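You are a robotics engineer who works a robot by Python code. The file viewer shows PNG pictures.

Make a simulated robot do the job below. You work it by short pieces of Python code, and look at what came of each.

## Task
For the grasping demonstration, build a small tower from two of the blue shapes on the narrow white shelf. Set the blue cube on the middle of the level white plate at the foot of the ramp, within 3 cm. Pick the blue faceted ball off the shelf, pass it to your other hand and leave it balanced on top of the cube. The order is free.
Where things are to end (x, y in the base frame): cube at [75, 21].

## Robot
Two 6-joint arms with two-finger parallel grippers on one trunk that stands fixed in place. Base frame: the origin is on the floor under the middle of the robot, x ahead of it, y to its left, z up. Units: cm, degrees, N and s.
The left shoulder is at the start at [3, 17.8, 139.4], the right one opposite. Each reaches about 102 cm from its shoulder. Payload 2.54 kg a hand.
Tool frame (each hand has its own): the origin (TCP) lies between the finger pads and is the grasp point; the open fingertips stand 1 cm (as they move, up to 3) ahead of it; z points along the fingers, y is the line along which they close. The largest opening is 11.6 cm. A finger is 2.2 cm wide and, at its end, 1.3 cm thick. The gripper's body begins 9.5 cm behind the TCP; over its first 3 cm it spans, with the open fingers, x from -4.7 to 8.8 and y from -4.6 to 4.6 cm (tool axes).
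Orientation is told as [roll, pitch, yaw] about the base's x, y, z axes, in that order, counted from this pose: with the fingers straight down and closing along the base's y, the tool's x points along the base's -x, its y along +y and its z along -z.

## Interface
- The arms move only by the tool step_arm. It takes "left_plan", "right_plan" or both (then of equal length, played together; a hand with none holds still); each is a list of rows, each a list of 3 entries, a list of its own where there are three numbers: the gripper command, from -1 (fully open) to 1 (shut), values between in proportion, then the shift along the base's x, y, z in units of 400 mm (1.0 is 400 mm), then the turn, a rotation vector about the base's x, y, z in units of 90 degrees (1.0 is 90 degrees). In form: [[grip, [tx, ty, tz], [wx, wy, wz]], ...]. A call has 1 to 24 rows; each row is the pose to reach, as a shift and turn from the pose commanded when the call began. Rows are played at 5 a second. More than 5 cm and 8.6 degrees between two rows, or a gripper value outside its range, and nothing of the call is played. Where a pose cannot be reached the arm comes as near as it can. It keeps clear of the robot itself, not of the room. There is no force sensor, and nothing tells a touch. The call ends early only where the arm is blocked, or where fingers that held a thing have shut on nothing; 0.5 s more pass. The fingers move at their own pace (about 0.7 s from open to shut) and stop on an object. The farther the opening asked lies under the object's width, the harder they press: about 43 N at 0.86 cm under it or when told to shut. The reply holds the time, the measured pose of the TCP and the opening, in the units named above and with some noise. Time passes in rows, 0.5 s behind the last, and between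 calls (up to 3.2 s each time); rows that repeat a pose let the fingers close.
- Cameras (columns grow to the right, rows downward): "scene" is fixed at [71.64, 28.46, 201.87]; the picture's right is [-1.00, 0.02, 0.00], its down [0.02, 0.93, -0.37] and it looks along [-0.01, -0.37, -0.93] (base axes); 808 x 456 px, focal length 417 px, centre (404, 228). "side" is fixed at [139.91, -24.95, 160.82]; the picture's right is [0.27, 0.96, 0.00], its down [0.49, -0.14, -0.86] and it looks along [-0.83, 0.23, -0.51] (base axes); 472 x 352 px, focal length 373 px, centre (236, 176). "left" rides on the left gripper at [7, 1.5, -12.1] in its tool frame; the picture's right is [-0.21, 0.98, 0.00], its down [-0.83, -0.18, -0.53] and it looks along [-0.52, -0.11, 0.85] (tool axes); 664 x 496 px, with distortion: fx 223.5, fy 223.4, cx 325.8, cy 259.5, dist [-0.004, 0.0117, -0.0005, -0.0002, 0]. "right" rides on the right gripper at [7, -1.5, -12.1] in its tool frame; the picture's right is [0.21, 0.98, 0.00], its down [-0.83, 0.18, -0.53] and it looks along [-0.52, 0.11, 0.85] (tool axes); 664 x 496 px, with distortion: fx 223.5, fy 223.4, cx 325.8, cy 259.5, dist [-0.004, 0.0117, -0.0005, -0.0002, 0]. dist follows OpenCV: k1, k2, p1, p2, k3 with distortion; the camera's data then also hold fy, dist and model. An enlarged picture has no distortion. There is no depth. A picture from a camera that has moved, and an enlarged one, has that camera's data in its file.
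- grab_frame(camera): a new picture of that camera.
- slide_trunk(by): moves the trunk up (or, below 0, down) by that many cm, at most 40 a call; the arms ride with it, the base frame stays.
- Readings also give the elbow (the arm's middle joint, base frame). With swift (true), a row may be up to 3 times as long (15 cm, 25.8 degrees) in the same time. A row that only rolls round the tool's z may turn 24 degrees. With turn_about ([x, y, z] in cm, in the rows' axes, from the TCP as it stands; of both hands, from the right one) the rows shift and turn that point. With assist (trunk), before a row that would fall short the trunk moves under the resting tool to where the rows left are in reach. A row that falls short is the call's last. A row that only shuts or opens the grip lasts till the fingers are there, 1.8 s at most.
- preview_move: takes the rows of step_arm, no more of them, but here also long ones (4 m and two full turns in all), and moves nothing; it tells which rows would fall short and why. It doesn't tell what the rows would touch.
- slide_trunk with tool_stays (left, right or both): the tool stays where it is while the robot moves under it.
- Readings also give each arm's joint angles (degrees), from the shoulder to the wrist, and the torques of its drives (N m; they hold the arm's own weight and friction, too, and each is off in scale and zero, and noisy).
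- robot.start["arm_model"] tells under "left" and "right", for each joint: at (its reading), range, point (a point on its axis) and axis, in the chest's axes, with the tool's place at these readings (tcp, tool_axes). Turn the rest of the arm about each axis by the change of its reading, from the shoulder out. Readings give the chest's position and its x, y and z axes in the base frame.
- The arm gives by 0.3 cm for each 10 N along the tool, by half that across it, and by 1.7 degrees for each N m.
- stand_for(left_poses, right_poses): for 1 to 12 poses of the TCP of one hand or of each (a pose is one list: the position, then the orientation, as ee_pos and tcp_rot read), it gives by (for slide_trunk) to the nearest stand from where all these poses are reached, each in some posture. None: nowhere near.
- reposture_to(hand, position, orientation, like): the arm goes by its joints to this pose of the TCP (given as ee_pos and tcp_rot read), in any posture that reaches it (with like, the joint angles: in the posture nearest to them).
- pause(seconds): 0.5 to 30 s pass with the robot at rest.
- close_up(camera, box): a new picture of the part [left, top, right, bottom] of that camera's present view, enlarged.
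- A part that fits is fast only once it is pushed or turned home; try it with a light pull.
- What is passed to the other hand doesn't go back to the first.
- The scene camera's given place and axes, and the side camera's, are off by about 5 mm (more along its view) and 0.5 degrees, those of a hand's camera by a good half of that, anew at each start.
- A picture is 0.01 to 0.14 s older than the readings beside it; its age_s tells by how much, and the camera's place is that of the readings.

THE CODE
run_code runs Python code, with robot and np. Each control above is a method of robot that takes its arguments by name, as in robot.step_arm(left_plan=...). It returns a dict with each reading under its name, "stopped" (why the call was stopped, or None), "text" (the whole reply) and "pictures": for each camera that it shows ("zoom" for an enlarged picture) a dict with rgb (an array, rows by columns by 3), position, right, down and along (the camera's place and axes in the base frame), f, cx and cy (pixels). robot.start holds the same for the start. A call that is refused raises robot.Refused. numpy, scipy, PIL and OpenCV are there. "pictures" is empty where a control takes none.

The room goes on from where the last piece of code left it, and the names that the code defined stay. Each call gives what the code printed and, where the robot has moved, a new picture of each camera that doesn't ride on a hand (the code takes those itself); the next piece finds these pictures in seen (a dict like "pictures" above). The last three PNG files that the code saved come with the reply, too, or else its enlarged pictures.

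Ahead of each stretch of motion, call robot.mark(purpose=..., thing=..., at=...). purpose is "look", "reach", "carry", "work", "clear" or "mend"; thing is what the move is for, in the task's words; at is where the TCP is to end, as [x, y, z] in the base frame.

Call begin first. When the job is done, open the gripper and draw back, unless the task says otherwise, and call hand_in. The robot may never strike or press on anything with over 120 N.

Request:
begin()

```text
The code runs in /workdir/runs/start0.
clock: 0.0
left_ee_pos: [50.04, 12.13, 138.26]
left_tcp_rot: [0.0, 0.1, 0.0]
left_gripper_width: 11.59
left_joint angles: [-6.9, 10.2, 0.0, 110.0, 0.0, 89.9, 6.9]
left_joint torques: [-0.67, -16.31, 0.47, -11.28, -0.08, 0.13, -0.13]
left_elbow: [9.22, 17.19, 174.16]
right_ee_pos: [37.4, -21.49, 143.15]
right_tcp_rot: [-0.1, 0.0, -0.1]
right_gripper_width: 11.59
right_joint angles: [6.0, -12.8, 0.0, 100.6, 0.0, 89.9, -6.0]
right_joint torques: [-0.75, -9.53, -0.05, -10.01, -0.03, 0.09, -0.1]
right_elbow: [-5.14, -16.9, 173.63]
trunk travel left (down, up): [-44.1, 9.9]
chest position: [0.26, -0.12, 139.21]
chest axes: [[1.0, -0.0002, -0.002], [0.0002, 1.0, 0.0002], [0.002, -0.0002, 1.0]]
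at 0 s; pictures: scene, side
```

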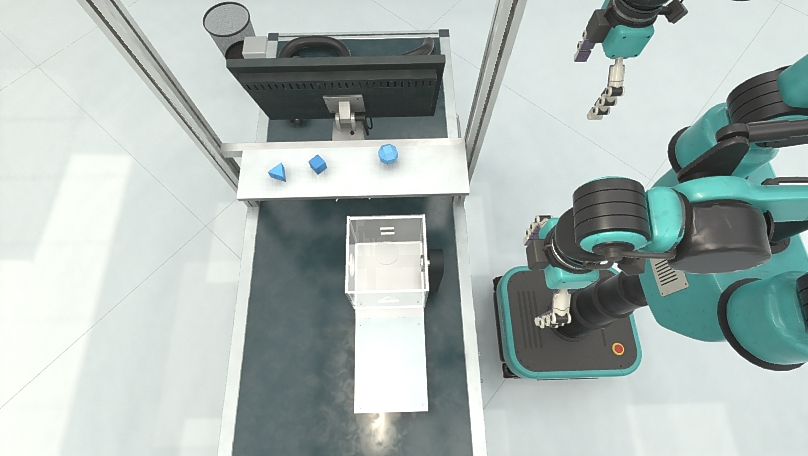

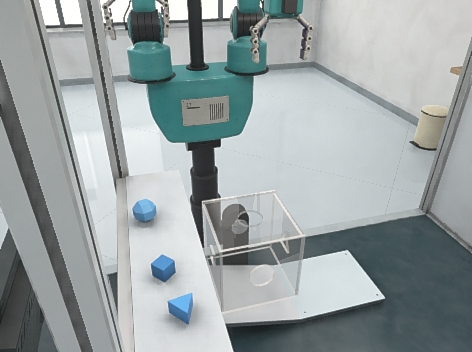

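```python
import json
from PIL import Image
S=robot.start
print({k:(v if k not in('pictures',) else None) for k,v in S.items() if k!='text'})
for k,p in S['pictures'].items():
    print(k,{a:b for a,b in p.items() if a!='rgb'})
z1=robot.close_up(camera='scene',box=[250,125,420,215])
z2=robot.close_up(camera='side',box=[110,180,230,340])
z3=robot.close_up(camera='scene',box=[320,200,470,430])
for i,z in enumerate((z1,z2,z3)):
    p=z['pictures']['zoom']; print({a:b for a,b in p.items() if a!='rgb'},p['rgb'].shape)
    Image.fromarray(p['rgb']).save(f'z{i}.png')
```

```text
{'stopped': None, 'clock': 0.0, 'left_ee_pos': [50.04, 12.13, 138.26], 'left_tcp_rot': [0.0, 0.1, 0.0], 'left_gripper_width': 11.59, 'left_joint angles': [-6.9, 10.2, 0.0, 110.0, 0.0, 89.9, 6.9], 'left_joint torques': [-0.67, -16.31, 0.47, -11.28, -0.08, 0.13, -0.13], 'left_elbow': [9.22, 17.19, 174.16], 'right_ee_pos': [37.4, -21.49, 143.15], 'right_tcp_rot': [-0.1, 0.0, -0.1], 'right_gripper_width': 11.59, 'right_joint angles': [6.0, -12.8, 0.0, 100.6, 0.0, 89.9, -6.0], 'right_joint torques': [-0.75, -9.53, -0.05, -10.01, -0.03, 0.09, -0.1], 'right_elbow': [-5.14, -16.9, 173.63], 'trunk travel left (down, up)': [-44.1, 9.9], 'chest position': [0.26, -0.12, 139.21], 'chest axes': [[1.0, -0.0002, -0.002], [0.0002, 1.0, 0.0002], [0.002, -0.0002, 1.0]], 'pictures': None, 'arm_model': {'left': {'at': [-6.89, 10.19, 0.0, 109.98, -0.01, 89.94, 6.87], 'range': [[-129.0, 129.0], [-52.0, 84.0], [0.0, 0.0], [28.0, 167.0], [-164.0, 164.0], [-115.0, 115.0], [-172.0, 172.0]], 'point': [[2.75, 17.84, -16.24], [2.72, 17.84, 0.13], [4.56, 17.62, 10.58], [8.86, 17.1, 34.95], [39.34, 13.42, 23.86], [49.27, 12.22, 23.88], [49.29, 12.22, 17.38]], 'axis': [[-0.002, 0.0002, 1.0], [0.0, 0.0, 0.0], [0.0, 0.0, 0.0], [0.0, 0.0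, 0.0], [-0.9928, 0.1199, -0.002], [0.1199, 0.9928, 0.0002], [-0.0031, 0.0002, 1.0]], 'slides': [False, False, False, False, False, False, False], 'tcp': [49.34, 12.22, -0.62], 'tool_axes': [[-1.0, 0.0002, -0.0031], [0.0002, 1.0, -0.0002], [0.0031, -0.0002, -1.0]]}, 'right': {'at': [6.01, -12.82, 0.0, 100.61, 0.0, 89.89, -6.0], 'range': [[-129.0, 129.0], [-52.0, 84.0], [0.0, 0.0], [28.0, 167.0], [-164.0, 164.0], [-115.0, 115.0], [-172.0, 172.0]], 'point': [[2.75, -17.79, -16.23], [2.72, -17.79, 0.14], [0.36, -17.54, 10.48], [-5.15, -16.96, 34.6], [26.77, -20.32, 28.66], [36.71, -21.37, 28.68], [36.74, -21.37, 22.18]], 'axis': [[0.002, -0.0002, -1.0], [0.0, 0.0, 0.0], [0.0, 0.0, 0.0], [0.0, 0.0, 0.0], [0.9945, -0.1048, 0.002], [0.1048, 0.9945, 0.0], [0.0039, -0.0005, -1.0]], 'slides': [False, False, False, False, False, False, False], 'tcp': [36.81, -21.38, 4.18], 'tool_axes': [[-1.0, 0.0002, -0.0039], [0.0002, 1.0, -0.0005], [0.0039, -0.0005, -1.0]]}}}
scene {'position': array([ 71.64,  28.46, 201.87]), 'right': array([-0.9997,  0.0248,  0.    ]), 'down': array([ 0.023 ,  0.9273, -0.3736]), 'along': array([-0.0092, -0.3735, -0.9276]), 'f': 417.4, 'cx': 404.0, 'cy': 228.0, 'age_s': 0.13}
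right {'position': array([ 30.28, -22.86, 155.11]), 'right': array([-2.144e-01,  9.768e-01, -3.000e-04]), 'down': array([0.8259, 0.1814, 0.5338]), 'along': array([ 0.5214,  0.1141, -0.8456]), 'f': 223.5, 'cx': 325.8, 'cy': 259.5, 'fy': 223.4, 'dist': array([-0.004 ,  0.0117, -0.0005, -0.0002,  0.    ]), 'model': 'radial', 'age_s': 0.128}
left {'position': array([ 42.89,  13.71, 150.34]), 'right': array([ 2.153e-01,  9.765e-01, -2.000e-04]), 'down': array([ 0.8258, -0.1819,  0.5339]), 'along': array([ 0.5213, -0.1151, -0.8455]), 'f': 223.5, 'cx': 325.8, 'cy': 259.5, 'fy': 223.4, 'dist': array([-0.004 ,  0.0117, -0.0005, -0.0002,  0.    ]), 'model': 'radial', 'age_s': 0.109}
side {'position': array([139.91, -24.95, 160.82]), 'right': array([0.268 , 0.9634, 0.    ]), 'down': array([ 0.4933, -0.1372, -0.859 ]), 'along': array([-0.8276,  0.2302, -0.512 ]), 'f': 372.8, 'cx': 236.0, 'cy': 176.0, 'age_s': 0.131}
{'position': array([ 71.64,  28.46, 201.87]), 'right': array([-0.9997,  0.0248,  0.    ]), 'down': array([ 0.023 ,  0.9273, -0.3736]), 'along': array([-0.0092, -0.3735, -0.9276]), 'f': 1983.7, 'cx': 732.0, 'cy': 503.7, 'age_s': 0.13} (456, 808, 3)
{'position': array([139.91, -24.95, 160.82]), 'right': array([0.268 , 0.9634, 0.    ]), 'down': array([ 0.4933, -0.1372, -0.859 ]), 'along': array([-0.8276,  0.2302, -0.512 ]), 'f': 820.2, 'cx': 381.2, 'cy': -8.8, 'age_s': 0.131} (352, 472, 3)
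{'position': array([ 71.64,  28.46, 201.87]), 'right': array([-0.9997,  0.0248,  0.    ]), 'down': array([ 0.023 ,  0.9273, -0.3736]), 'along': array([-0.0092, -0.3735, -0.9276]), 'f': 827.5, 'cx': 421.8, 'cy': 55.5, 'age_s': 0.13} (456, 808, 3)
at 0 s; pictures: z0.png, z1.png, z2.png
```

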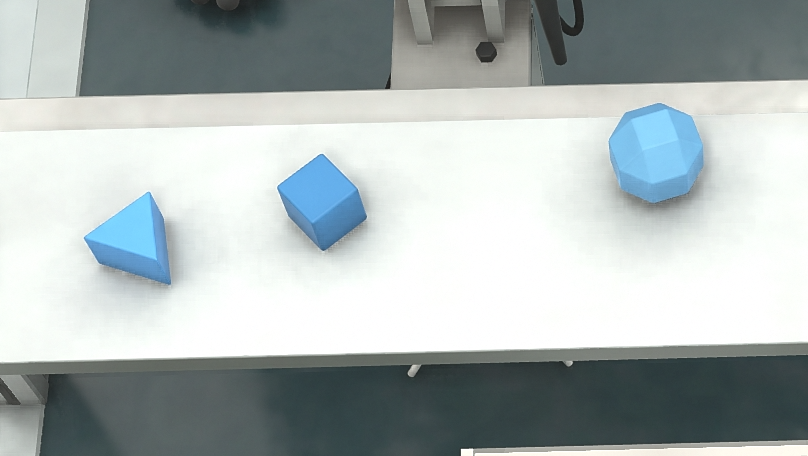

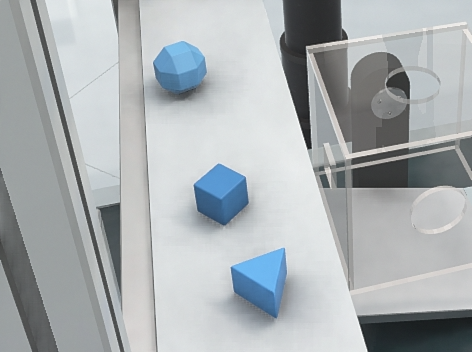

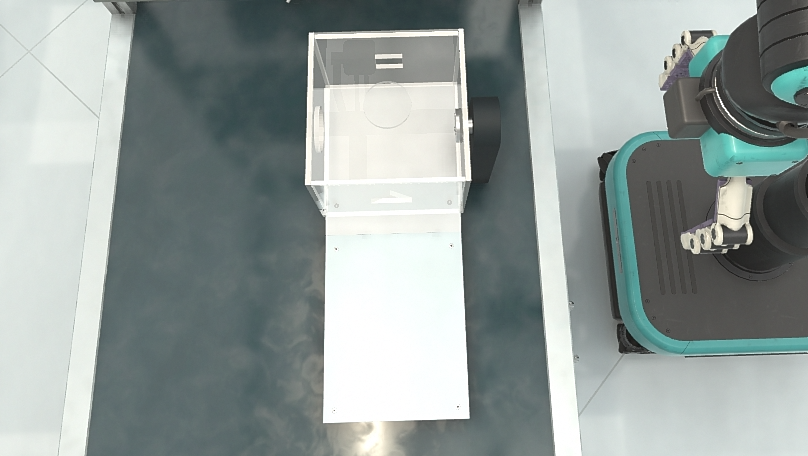

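```python
def sv(p,name,scale=1):
    im=Image.fromarray(p['rgb'])
    if scale!=1: im=im.resize((int(im.width*scale),int(im.height*scale)),Image.LANCZOS)
    im.save(name)
def zoom(cam,box):
    return robot.close_up(camera=cam,box=box)['pictures']['zoom']
def info(p): return {a:b for a,b in p.items() if a!='rgb'}
sv(S['pictures']['left'],'l.png',1.5); sv(S['pictures']['right'],'r.png',1.5); sv(S['pictures']['side'],'s.png',2.5)
```

```text
at 0 s; pictures: l.png, r.png, s.png
```

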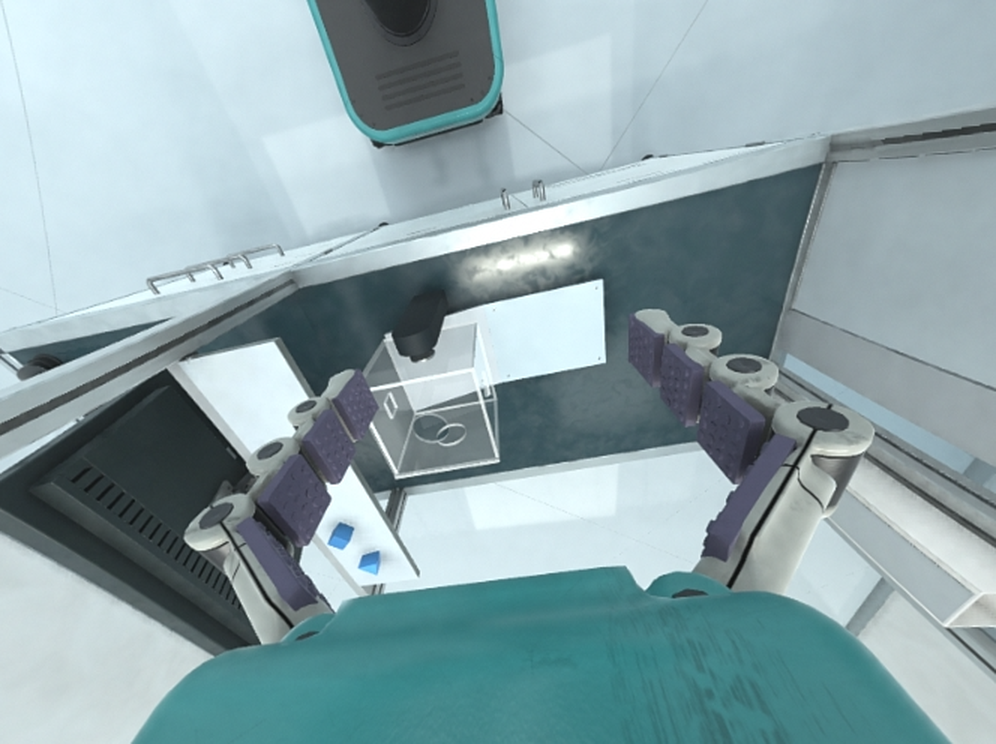

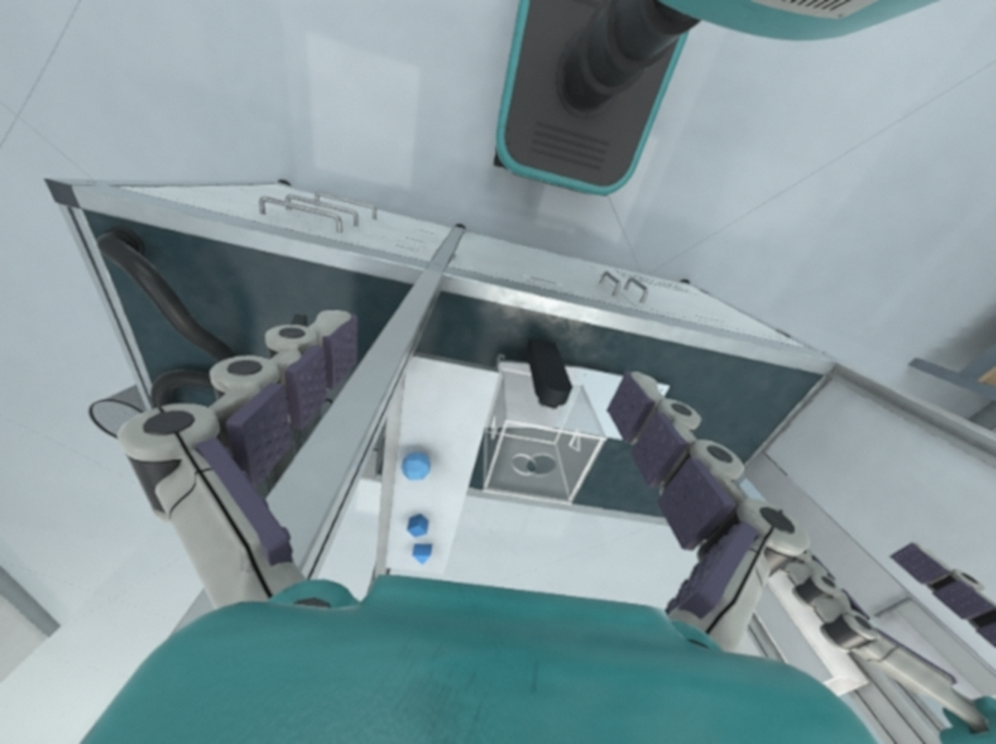

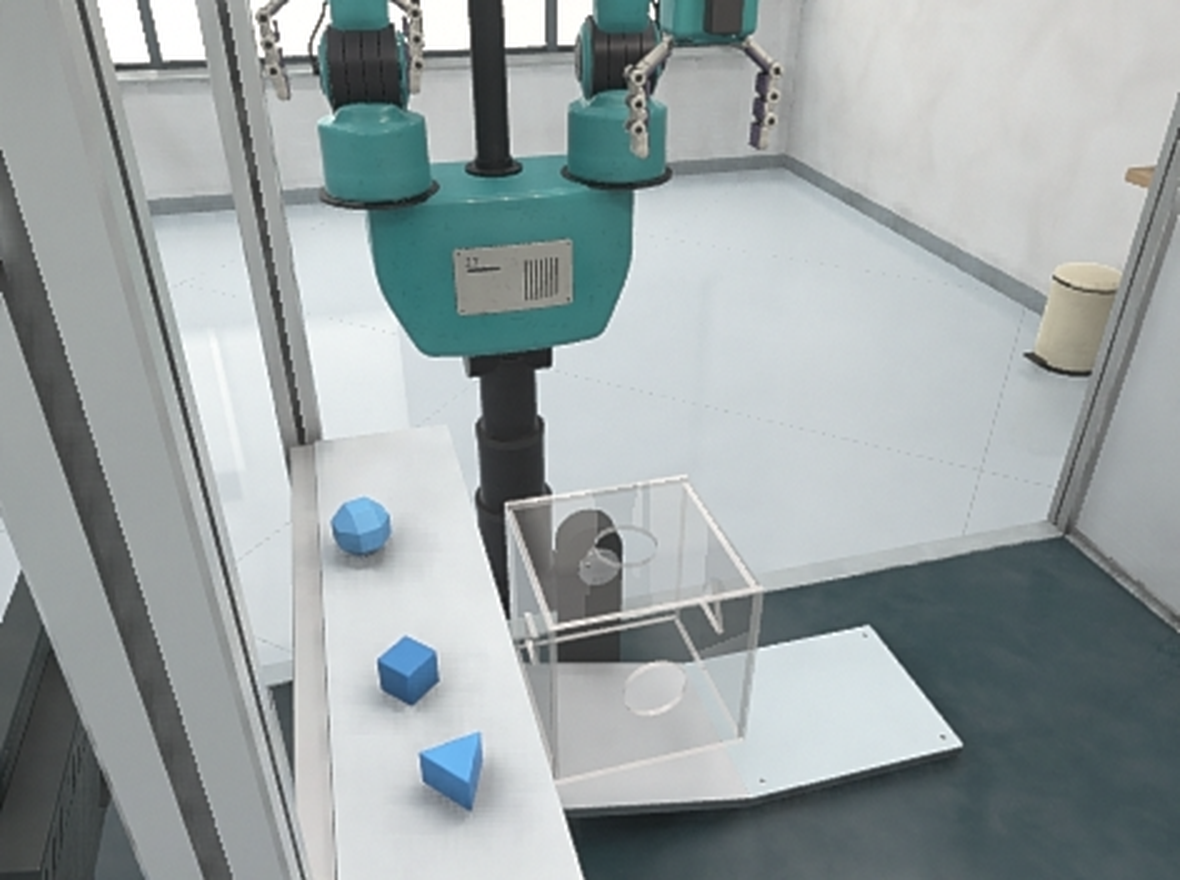

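```python
import cv2
def ray(p,u,v):
    if 'dist' in p and p.get('dist') is not None:
        K=np.array([[p['f'],0,p['cx']],[0,p.get('fy',p['f']),p['cy']],[0,0,1]])
        x,y=cv2.undistortPoints(np.array([[[u,v]]],float),K,np.array(p['dist']))[0,0]
    else:
        x=(u-p['cx'])/p['f']; y=(v-p['cy'])/p.get('fy',p['f'])
    d=np.array(p['along'])+x*np.array(p['right'])+y*np.array(p['down'])
    return np.array(p['position'],float),d/np.linalg.norm(d)
def tri(*obs):
    A=np.zeros((3,3));b=np.zeros(3);R=[ray(*o) for o in obs]
    for o,d in R:
        M=np.eye(3)-np.outer(d,d);A+=M;b+=M@o
    X=np.linalg.solve(A,b)
    return X.round(2),[round(float(np.linalg.norm(np.cross(X-o,d))),2) for o,d in R]
def onz(p,u,v,z):
    o,d=ray(p,u,v); return (o+d*(z-o[2])/d[2]).round(2)
def proj(p,X):
    X=np.atleast_2d(X)-p['position']
    c=np.stack([X@p['right'],X@p['down'],X@p['along']],1)
    if 'dist' in p and p.get('dist') is not None:
        K=np.array([[p['f'],0,p['cx']],[0,p.get('fy',p['f']),p['cy']],[0,0,1]])
        return cv2.projectPoints(c,np.zeros(3),np.zeros(3),K,np.array(p['dist']))[0][:,0]
    return np.stack([p['cx']+p['f']*c[:,0]/c[:,2],p['cy']+p.get('fy',p['f'])*c[:,1]/c[:,2]],1)
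cs=zoom('scene',[288,147,348,181]); cd=zoom('side',[139,250,187,286])
bs=zoom('scene',[358,138,418,172]); bd=zoom('side',[120,193,168,229])
for p in (cs,cd,bs,bd): print(info(p))
sv(cs,'a.png');sv(cd,'b.png',2)
```

```text
{'position': array([ 71.64,  28.46, 201.87]), 'right': array([-0.9997,  0.0248,  0.    ]), 'down': array([ 0.023 ,  0.9273, -0.3736]), 'along': array([-0.0092, -0.3735, -0.9276]), 'f': 5597.5, 'cx': 1557.4, 'cy': 1086.4, 'age_s': 0.13}
{'position': array([139.91, -24.95, 160.82]), 'right': array([0.268 , 0.9634, 0.    ]), 'down': array([ 0.4933, -0.1372, -0.859 ]), 'along': array([-0.8276,  0.2302, -0.512 ]), 'f': 3645.3, 'cx': 949.8, 'cy': -723.6, 'age_s': 0.131}
{'position': array([ 71.64,  28.46, 201.87]), 'right': array([-0.9997,  0.0248,  0.    ]), 'down': array([ 0.023 ,  0.9273, -0.3736]), 'along': array([-0.0092, -0.3735, -0.9276]), 'f': 5597.5, 'cx': 618.6, 'cy': 1207.1, 'age_s': 0.13}
{'position': array([139.91, -24.95, 160.82]), 'right': array([0.268 , 0.9634, 0.    ]), 'down': array([ 0.4933, -0.1372, -0.859 ]), 'along': array([-0.8276,  0.2302, -0.512 ]), 'f': 3645.3, 'cx': 1135.6, 'cy': -166.2, 'age_s': 0.131}
at 0 s; pictures: a.png, b.png
```

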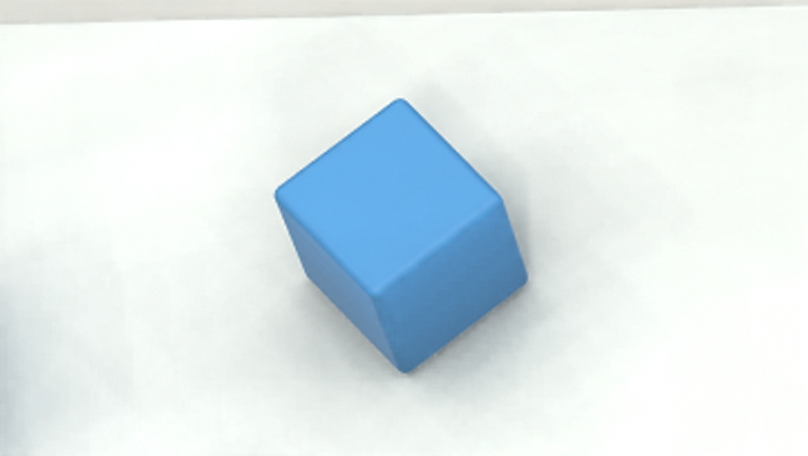

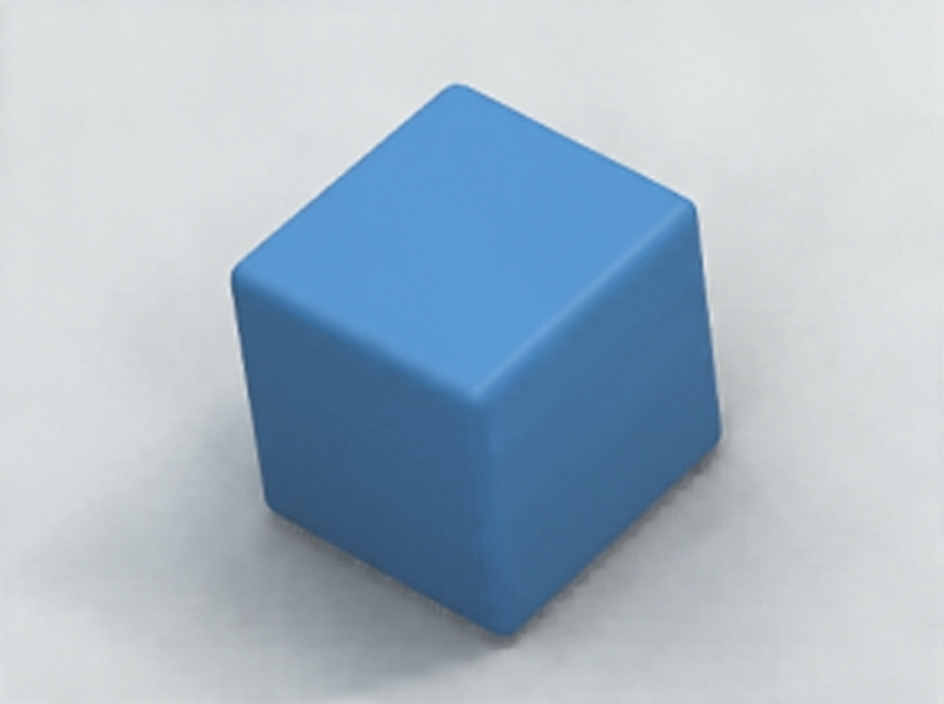

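```python
sv(bs,'a.png');sv(bd,'b.png',2)
br=zoom('right',[247,285,327,385]); print(info(br)); sv(br,'c.png',1.5)
```

```text
{'position': array([ 30.28, -22.86, 155.11]), 'right': array([-2.144e-01,  9.768e-01, -3.000e-04]), 'down': array([0.8259, 0.1814, 0.5338]), 'along': array([ 0.5214,  0.1141, -0.8456]), 'f': 1111.5, 'cx': 524.8, 'cy': -127.1, 'age_s': 0.128}
at 0 s; pictures: a.png, b.png, c.png
```

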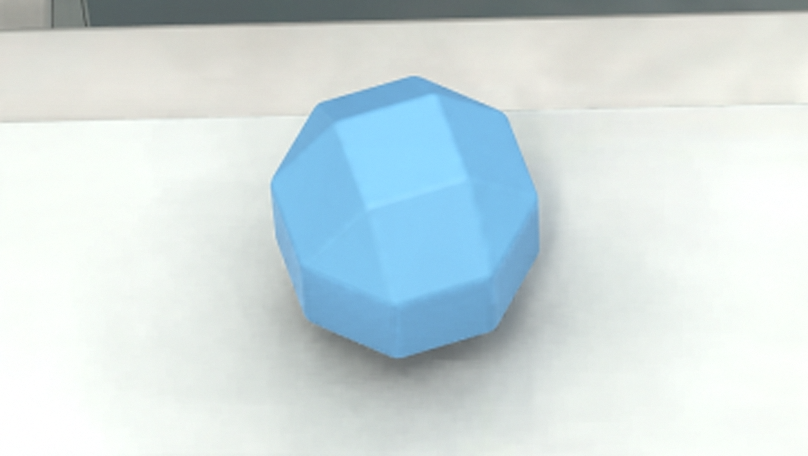

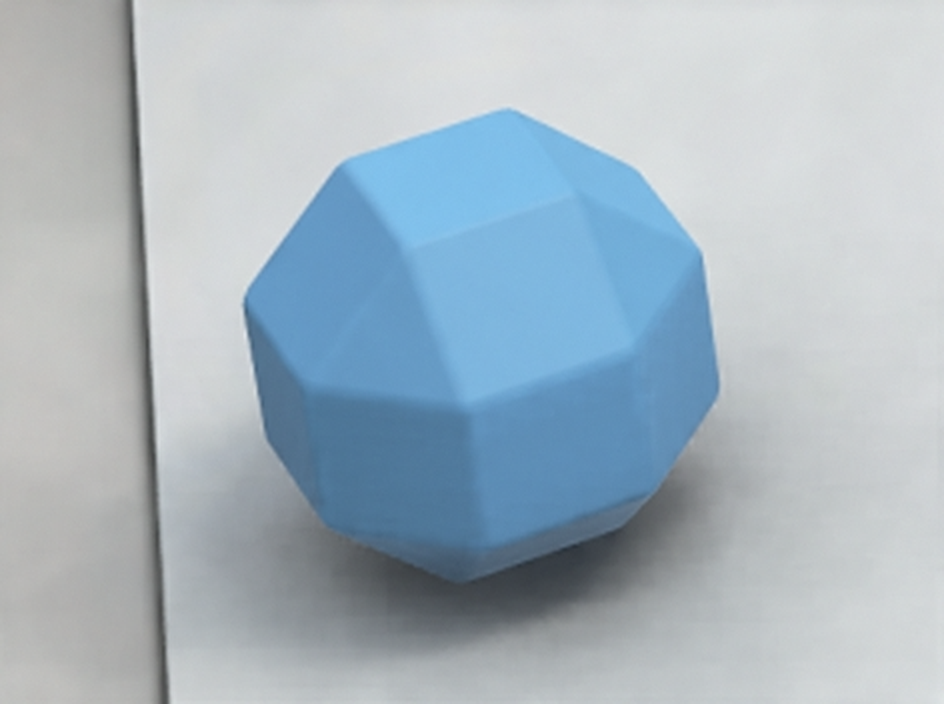

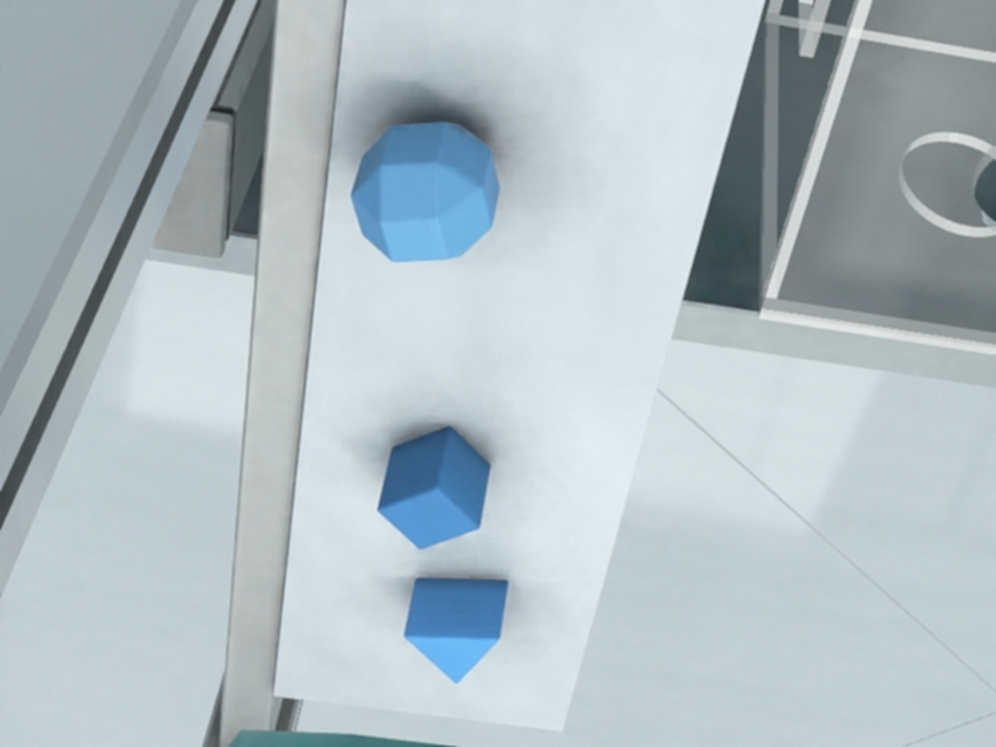

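```python
print('cube top')
C=[tri((cs,*a),(cd,b[0]/2,b[1]/2),) for a,b in [((401,96),(229,269)),((273,194),(480,402)),((377,297),(697,204)),((503,198),(455,80))]]
for c in C: print(c)
print('cube bottom', tri((cs,307,276),(cd,503/2,640/2)), tri((cs,405,376),(cd,724/2,438/2)))
print('with right cam')
for a,b,c in [((401,96),(229,269),(377,511)),((273,194),(480,402),(421,550)),((377,297),(697,204),(481,529)),((503,198),(455,80),(438,488))]:
    print(tri((cs,*a),(cd,b[0]/2,b[1]/2),(br,c[0]/1.5,c[1]/1.5)))
print('ball top')
for a,b in [((335,124),(345,162)),((368,209),(410,248)),((471,181),(577,195)),((438,93),(510,108))]:
    print(tri((bs,*a),(bd,b[0]/2,b[1]/2)))
print('alt')
for a,b in [((438,93),(345,162)),((335,124),(410,248)),((368,209),(577,195)),((471,181),(510,108))]:
    print(tri((bs,*a),(bd,b[0]/2,b[1]/2)))
ps=zoom('scene',[330,290,460,420]); pd=zoom('side',[270,240,400,335])
sv(ps,'a.png',1.5);sv(pd,'b.png',2)
xd=zoom('side',[180,180,340,335]); sv(xd,'c.png',2)
```

```text
cube top
(array([ 90.97, -26.22, 115.43]), [0.21, 0.21])
(array([ 93.14, -24.28, 115.41]), [0.23, 0.23])
(array([ 91.18, -22.17, 115.35]), [0.23, 0.23])
(array([ 89.05, -24.09, 115.39]), [0.21, 0.21])
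cube bottom (array([ 93.12, -24.32, 112.53]), [0.27, 0.27]) (array([ 91.22, -22.16, 112.54]), [0.24, 0.24])
with right cam
(array([ 90.69, -26.26, 114.9 ]), [0.45, 0.35, 0.43])
(array([ 92.87, -24.31, 114.87]), [0.45, 0.36, 0.42])
(array([ 90.93, -22.17, 114.88]), [0.42, 0.35, 0.4])
(array([ 88.77, -24.1 , 114.88]), [0.44, 0.35, 0.43])
ball top
(array([ 75.09, -26.92, 117.6 ]), [0.69, 0.69])
(array([ 74.54, -26.33, 115.96]), [0.82, 0.82])
(array([ 73.04, -25.49, 116.11]), [0.33, 0.33])
(array([ 73.6 , -26.12, 117.78]), [0.43, 0.43])
alt
(array([ 73.43, -27.4 , 116.87]), [0.17, 0.17])
(array([ 75.26, -26.81, 116.89]), [0.19, 0.19])
(array([ 74.69, -25.07, 116.85]), [0.19, 0.19])
(array([ 72.86, -25.63, 116.84]), [0.21, 0.21])
at 0 s; pictures: a.png, b.png, c.png
```

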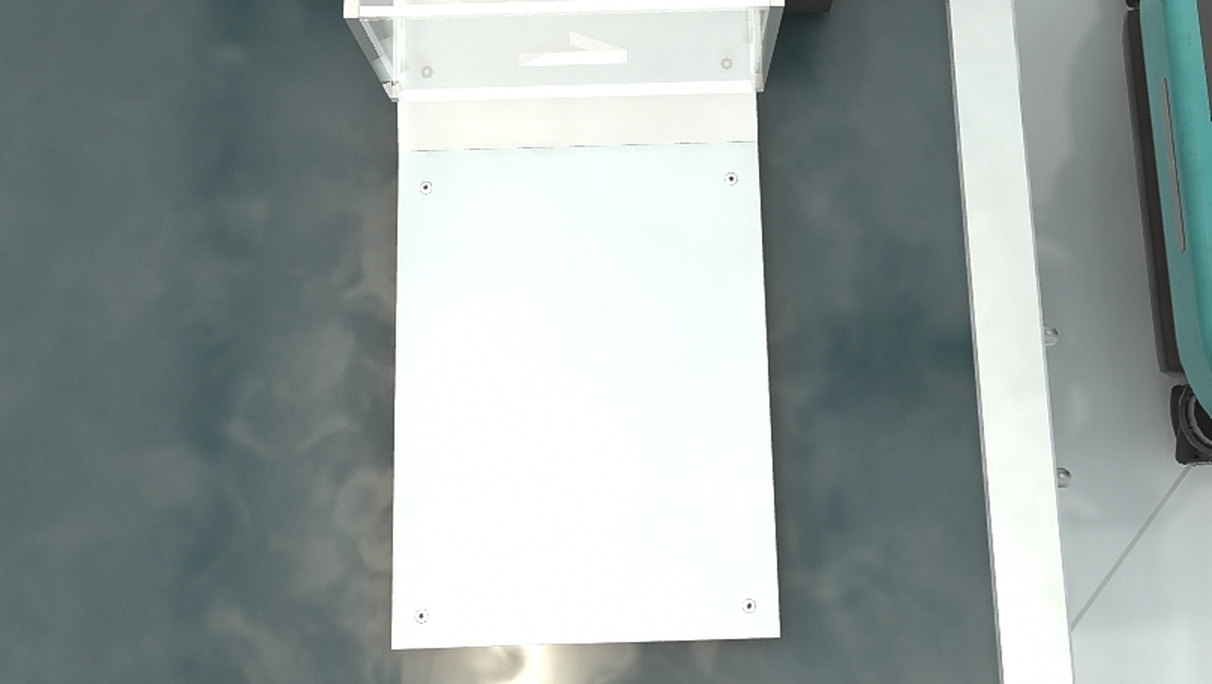

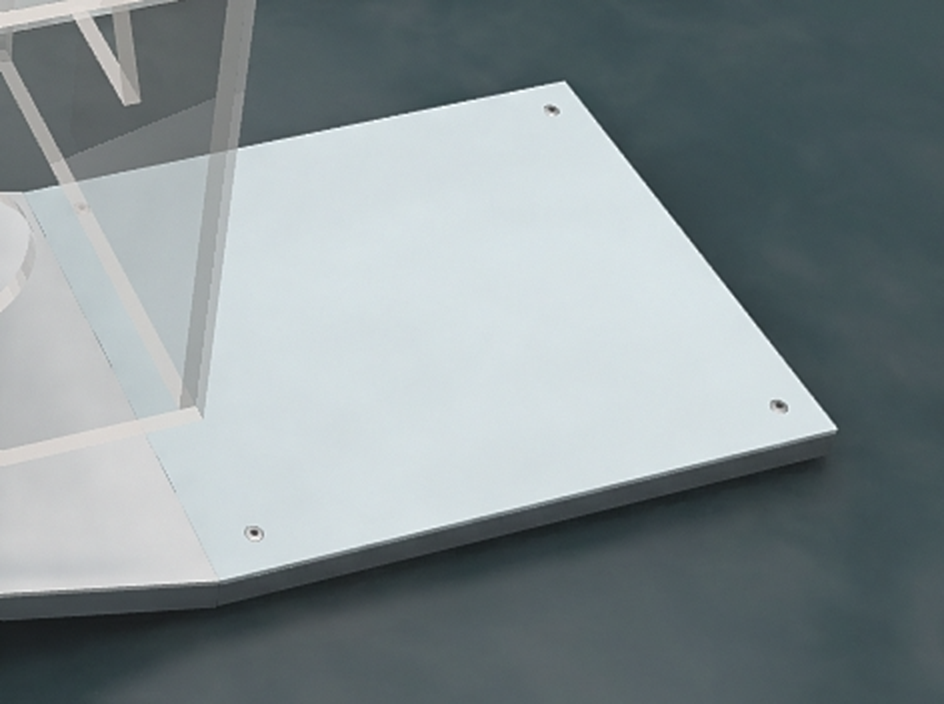

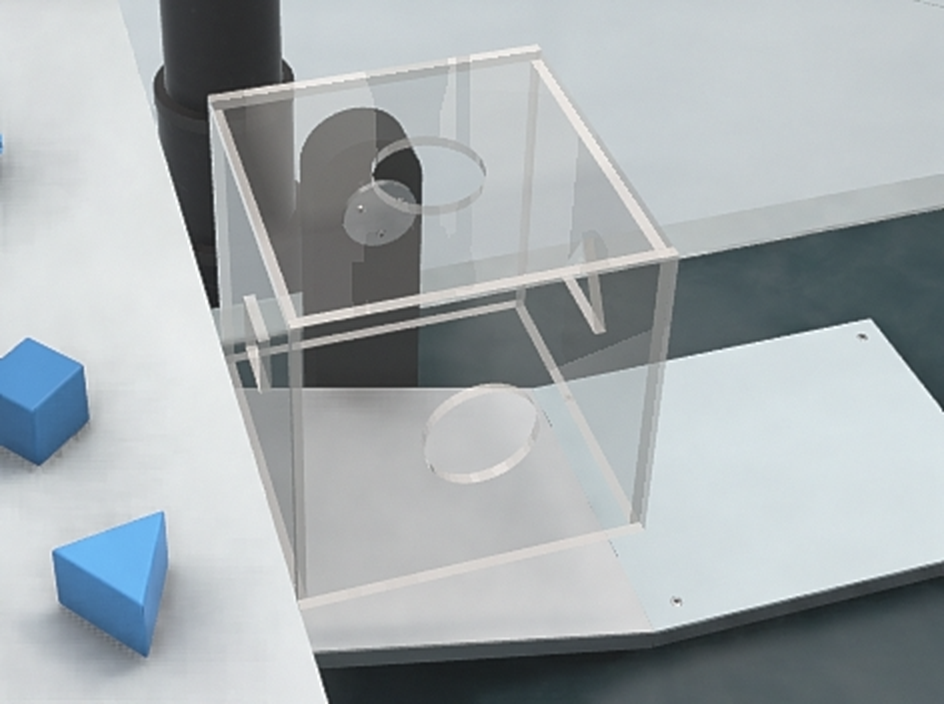

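```python
sc=S['pictures']['scene']; sd=S['pictures']['side']; L0=S['pictures']['left']; R0=S['pictures']['right']
print('plate screws')
for a,b in [((426,187),(254,533)),((421,616),(779,406)),((749,606),(552,109)),((731,179),(81,207)),((391,649),(837,430)),((780,637),(566,81)),((398,151),(219,580))]:
    print(tri((ps,a[0]/1.5,a[1]/1.5),(pd,b[0]/2,b[1]/2)))
print('box top')
z2p=z3['pictures']['zoom']
for a,b in [((308,33),(290,322)),((464,29),(209,96)),((471,180),(541,46)),((305,184),(679,252)),((323,216),(645,527))]:
    print(tri((z2p,*a),(xd,b[0]/2,b[1]/2)))
print('shelf near corners')
print(tri((sc,470,193),(sd,448/2.5,425/2.5)), tri((sc,465,139),(sd,291/2.5,447/2.5)))
for u,v in [(470,193),(465,139),(237,199),(243,150),(222,144),(465,145)]: print(onz(sc,u,v,112.4))
pl=zoom('left',[300,160,430,270]); sv(pl,'a.png',1.5)
m=zoom('scene',[180,0,560,215]); sv(m,'b.png',1.5)
m2=zoom('side',[0,0,236,176]); sv(m2,'c.png',2)
```

```text
plate screws
(array([83.22,  9.4 , 82.14]), [0.32, 0.32])
(array([83.14, 30.59, 82.07]), [0.35, 0.35])
(array([66.71, 30.55, 82.14]), [0.32, 0.32])
(array([66.82,  9.37, 82.19]), [0.34, 0.34])
(array([84.62, 32.07, 81.97]), [0.35, 0.35])
(array([65.24, 32.04, 82.06]), [0.29, 0.29])
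(array([84.74,  7.43, 82.17]), [0.35, 0.35])
box top
(array([ 84.38, -12.52, 109.19]), [0.37, 0.37])
(array([ 65.35, -12.62, 108.78]), [0.21, 0.21])
(array([ 65.4 ,   6.33, 108.77]), [0.14, 0.14])
(array([ 84.26,   6.26, 108.96]), [0.28, 0.28])
(array([84.26,  6.27, 90.27]), [0.3, 0.3])
shelf near corners
(array([ 54.64, -16.47, 112.23]), [0.18, 0.18]) (array([ 54.51, -32.18, 111.9 ]), [0.36, 0.36])
[ 54.75 -16.19 112.4 ]
[ 54.74 -31.43 112.4 ]
[110.26 -15.98 112.4 ]
[110.45 -29.57 112.4 ]
[115.94 -31.47 112.4 ]
[ 54.88 -29.66 112.4 ]
at 0 s; pictures: a.png, b.png, c.png
```

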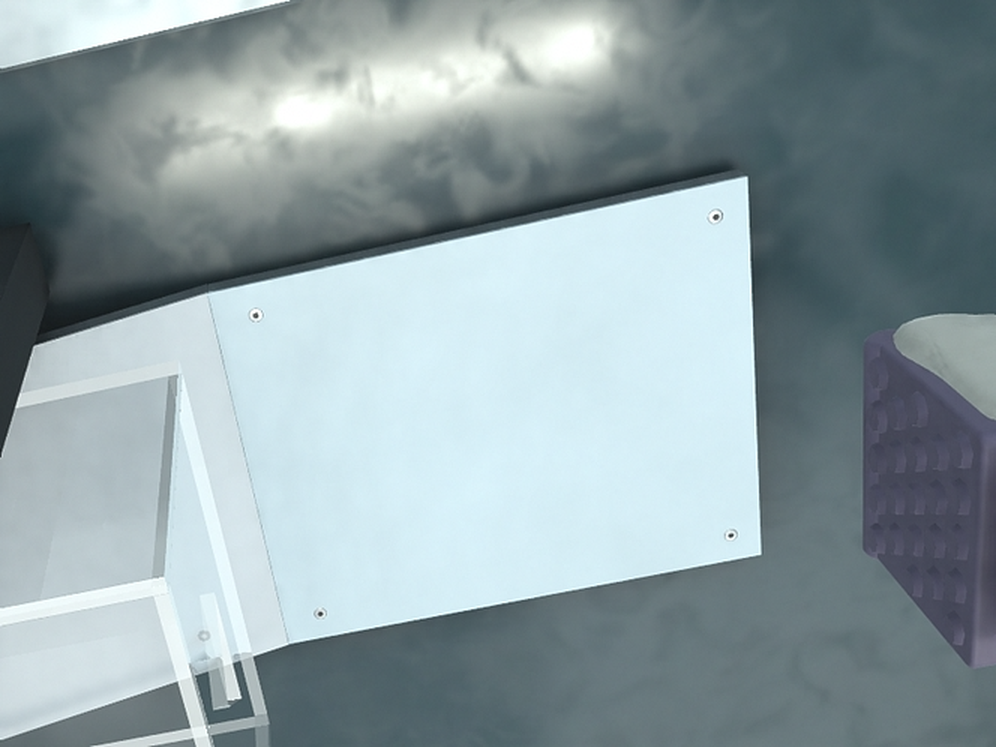

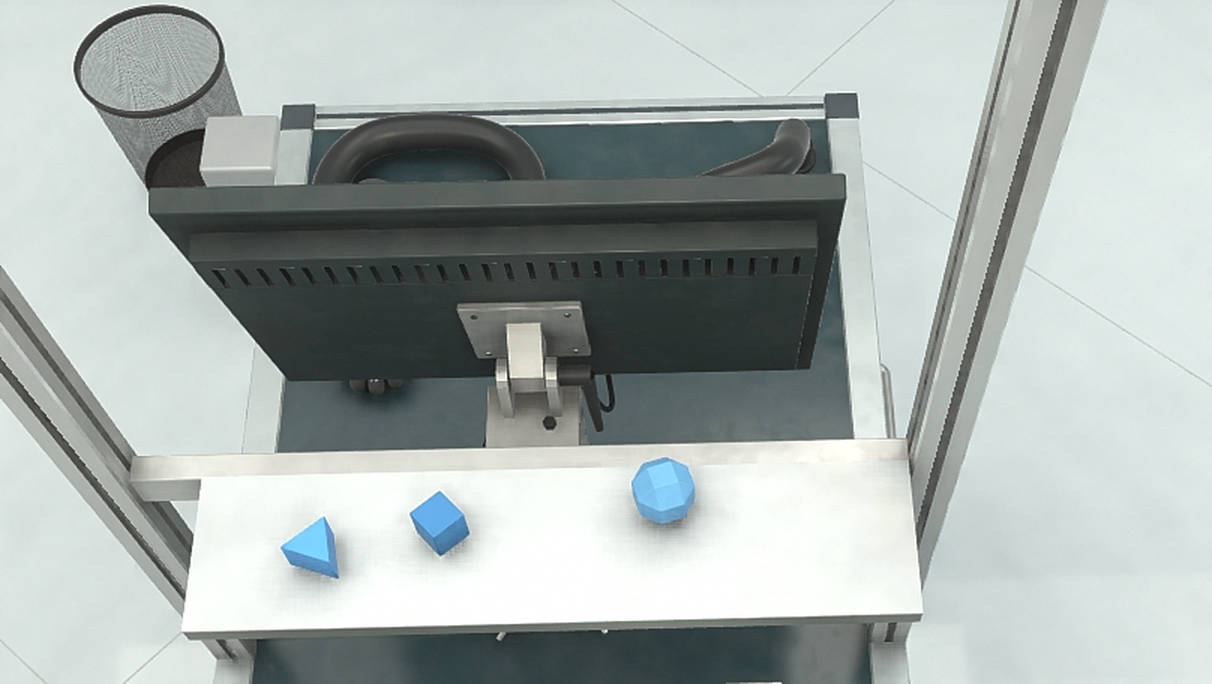

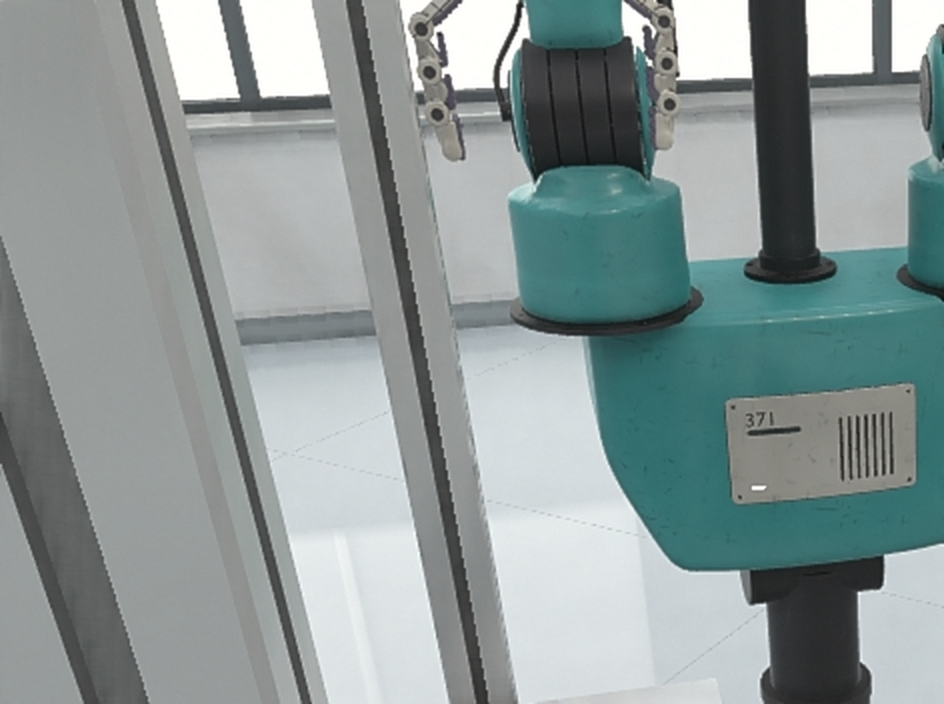

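```python
h=zoom('side',[236,0,330,70]); sv(h,'a.png',2)
po=zoom('scene',[420,110,540,220]); sv(po,'b.png',1.5)
pr=zoom('right',[170,140,400,400]); sv(pr,'c.png',1.5)
```

```text
at 0 s; pictures: a.png, b.png, c.png
```

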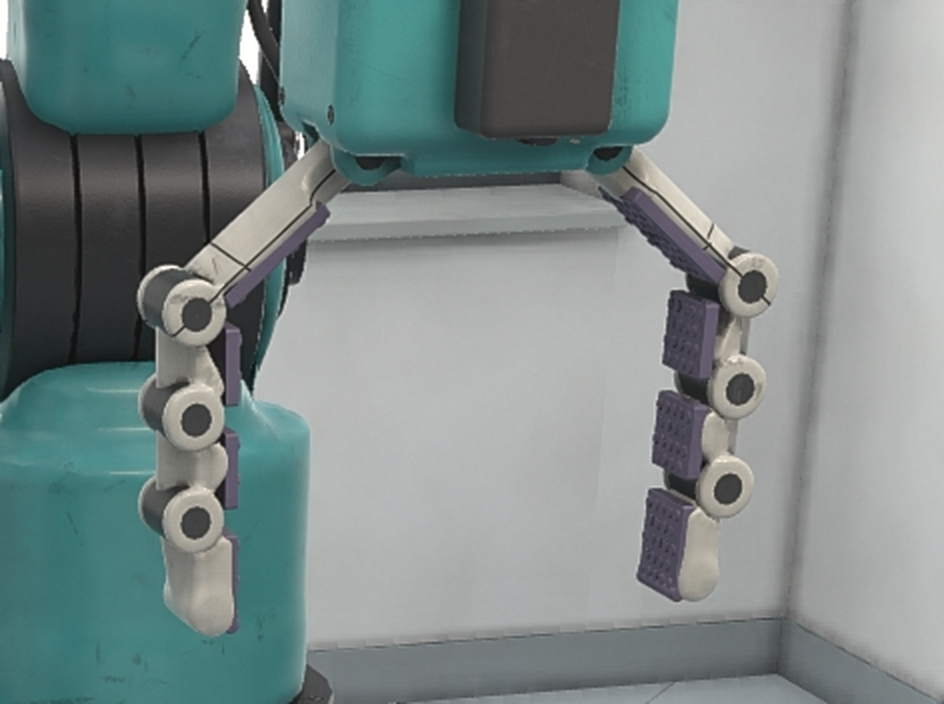

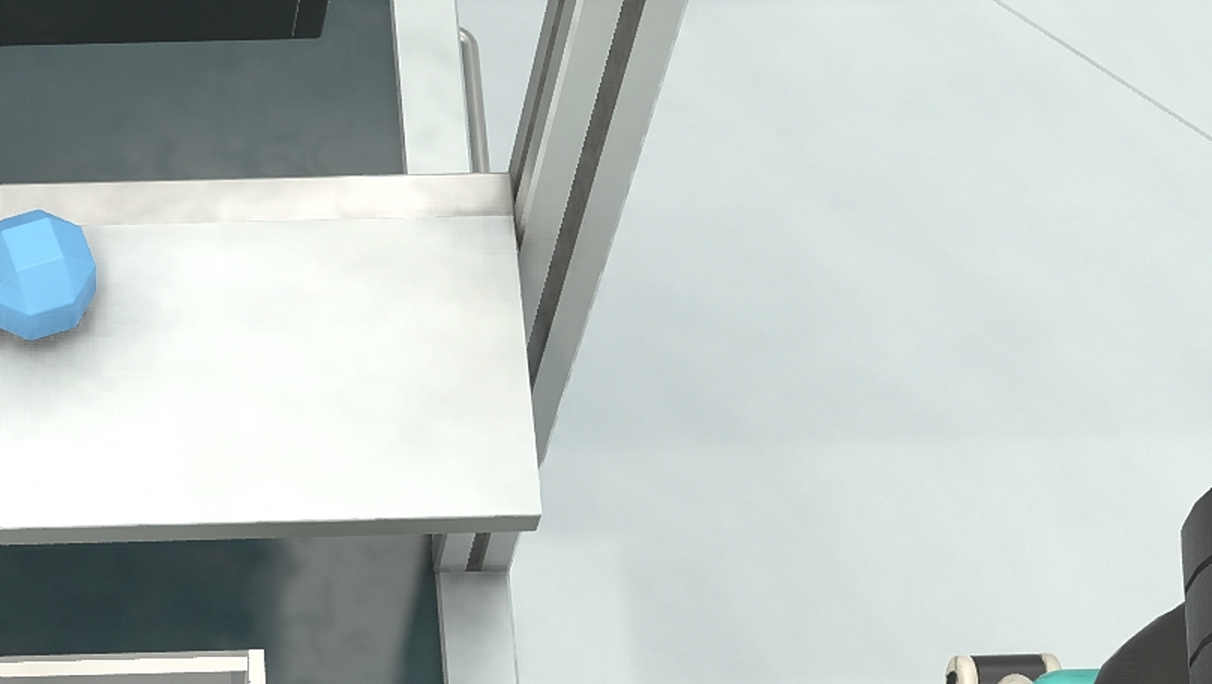

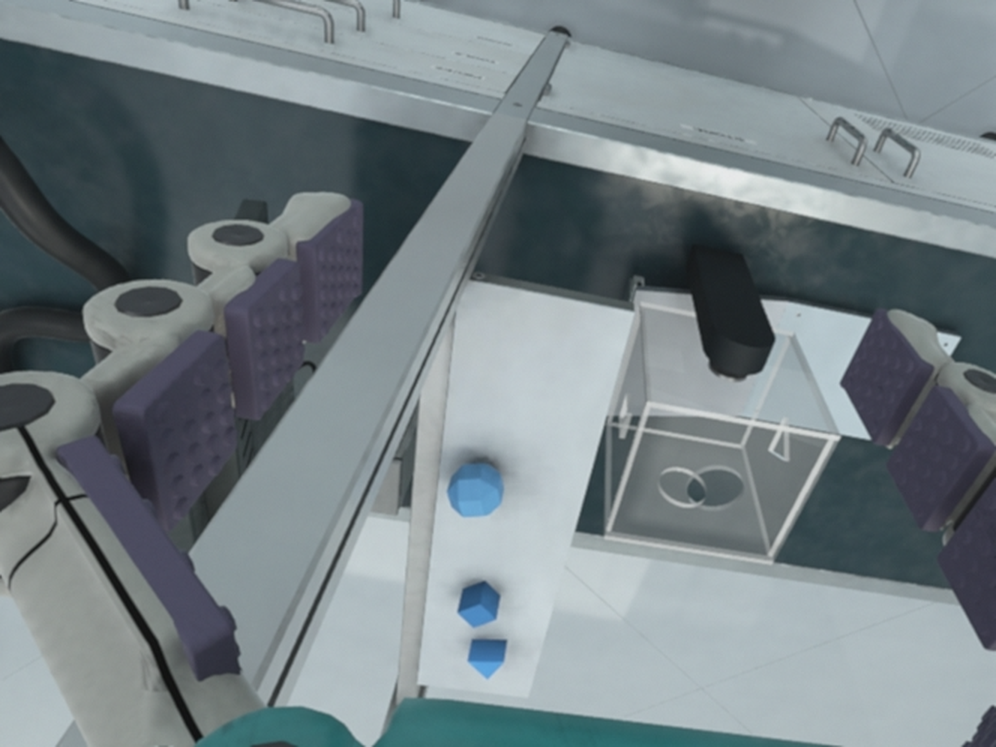

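```python
from scipy.optimize import least_squares
from scipy.spatial.transform import Rotation as Rot
def onx(p,u,v,x):
    o,d=ray(p,u,v); return (o+d*(x-o[0])/d[0]).round(2)
for n,(u,v) in dict(b1=(370,160),b2=(609,150),k1=(197,315),k2=(752,285),m1=(196,420),m2=(740,387),d1=(196,523),d2=(728,488),t1=(215,635),t2=(697,600),pad1=(240,600),pad2=(676,575)).items():
    print(n,onx(h,u/2,v/2,51.1)-np.array(S['left_ee_pos']))
def vert(*obs):
    A=np.zeros((2,2));b=np.zeros(2)
    for ob in obs:
        o,d=ray(*ob);d=d[:2]/np.linalg.norm(d[:2]);M=np.eye(2)-np.outer(d,d);A+=M;b+=M@o[:2]
    return np.linalg.solve(A,b).round(2)
print('post -x+y',vert((po,688/1.5,0),(pr,258/1.5,690/1.5)),'+x+y',vert((po,578/1.5,0),(pr,298/1.5,706/1.5)))
print('post base',onz(po,441/1.5,571/1.5,80.5),onz(po,510/1.5,570/1.5,80.5))
# bundle
obs=[]  # (camname,pic,u,v)
T=[]
for a,b,c in [((401,96),(229,269),(377,511)),((273,194),(480,402),(421,550)),((377,297),(697,204),(481,529)),((503,198),(455,80),(438,488))]:
    T.append([('scene',cs,*a),('side',cd,b[0]/2,b[1]/2),('right',br,c[0]/1.5,c[1]/1.5)])
for a,b,c in [((438,93),(345,162),(382,224)),((335,124),(410,248),(393,262)),((368,209),(577,195),(443,260)),((471,181),(510,108),(435,220))]:
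    T.append([('scene',bs,*a),('side',bd,b[0]/2,b[1]/2),('right',br,c[0]/1.5,c[1]/1.5)])
for a,b,c in [((426,187),(254,533),(320,613.5)),((421,616),(779,406),(731,535)),((749,606),(552,109),(715.5,216.5)),((731,179),(81,207),(256,315)),((391,649),(837,430),(761,554)),((780,637),(566,81),(748,176))]:
    T.append([('scene',ps,a[0]/1.5,a[1]/1.5),('side',pd,b[0]/2,b[1]/2),('left',pl,c[0]/1.5,c[1]/1.5)])
names=['scene','side','left','right']
def corr(p,c):
    q=dict(p);R=Rot.from_rotvec(np.radians(c[3:])).as_matrix()
    B=np.stack([p['right'],p['down'],p['along']],1)
    B2=B@R
    q['position']=p['position']+B@c[:3];q['right'],q['down'],q['along']=B2.T
    return q
def bundle(T):
    X0=np.array([tri(*[o[1:] for o in t])[0] for t in T])
    def res(x):
        r=[]
        for i,n in enumerate(names):
            s=1 if i<2 else .55
            r+=list(x[6*i:6*i+6]/(s*np.array([.3,.3,.5,.3,.3,.3])))
        X=x[24:].reshape(-1,3)
        for t,P in zip(T,X):
            for n,p,u,v in t:
                i=names.index(n);q=corr(p,x[6*i:6*i+6])
                r+=list((proj(q,P)[0]-[u,v])/1.2)
        return np.array(r)
    s=least_squares(res,np.r_[np.zeros(24),X0.ravel()])
    cov=np.linalg.inv(s.jac.T@s.jac)
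    return {n:s.x[6*i:6*i+6] for i,n in enumerate(names)},s.x[24:].reshape(-1,3),np.sqrt(np.diag(cov))[24:].reshape(-1,3),s
CC,X,sg,s=bundle(T)
print({k:v.round(2) for k,v in CC.items()}); print(np.c_[X,sg].round(2)); print(s.cost)
```

```text
b1 [ 1.06 -3.38 10.  ]
b2 [ 1.06  2.66 10.01]
k1 [ 1.06 -7.55  6.76]
k2 [1.06 6.73 6.81]
m1 [ 1.06 -7.51  4.38]
m2 [1.06 6.67 4.43]
d1 [ 1.06 -7.44  1.98]
d2 [1.06 6.61 2.01]
t1 [ 1.06 -6.87 -0.74]
t2 [ 1.06  6.04 -0.72]
pad1 [ 1.06 -6.25  0.07]
pad2 [ 1.06  5.4  -0.05]
post -x+y [ 50.71 -29.07] +x+y [ 54.69 -28.78]
post base [ 54.3  -29.09  80.5 ] [ 50.73 -29.06  80.5 ]
{'scene': array([ 0.13, -0.02,  0.27, -0.13,  0.27,  0.13]), 'side': array([ 0.19,  0.13,  0.01, -0.13,  0.1 ,  0.04]), 'left': array([ 0.  ,  0.03, -0.01, -0.04,  0.01,  0.01]), 'right': array([-0.03, -0.  , -0.13, -0.02, -0.04, -0.03])}
[[ 90.45 -26.17 114.7    0.24   0.17   0.24]
 [ 92.64 -24.22 114.67   0.25   0.17   0.24]
 [ 90.7  -22.08 114.65   0.24   0.16   0.24]
 [ 88.54 -24.01 114.68   0.24   0.17   0.24]
 [ 72.85 -27.29 116.23   0.21   0.17   0.26]
 [ 74.68 -26.71 116.22   0.22   0.17   0.26]
 [ 74.12 -24.97 116.2    0.21   0.16   0.26]
 [ 72.29 -25.51 116.2    0.21   0.16   0.26]
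 [ 82.86   9.69  81.21   0.28   0.2    0.41]
 [ 82.88  30.99  81.19   0.29   0.24   0.44]
 [ 66.34  30.99  81.24   0.25   0.23   0.48]
 [ 66.34   9.72  81.24   0.25   0.19   0.44]
 [ 84.37  32.47  81.09   0.29   0.24   0.44]
 [ 64.86  32.5   81.16   0.25   0.24   0.48]]
7.661504310515362
at 0 s; pictures: none, as the robot has not moved
```

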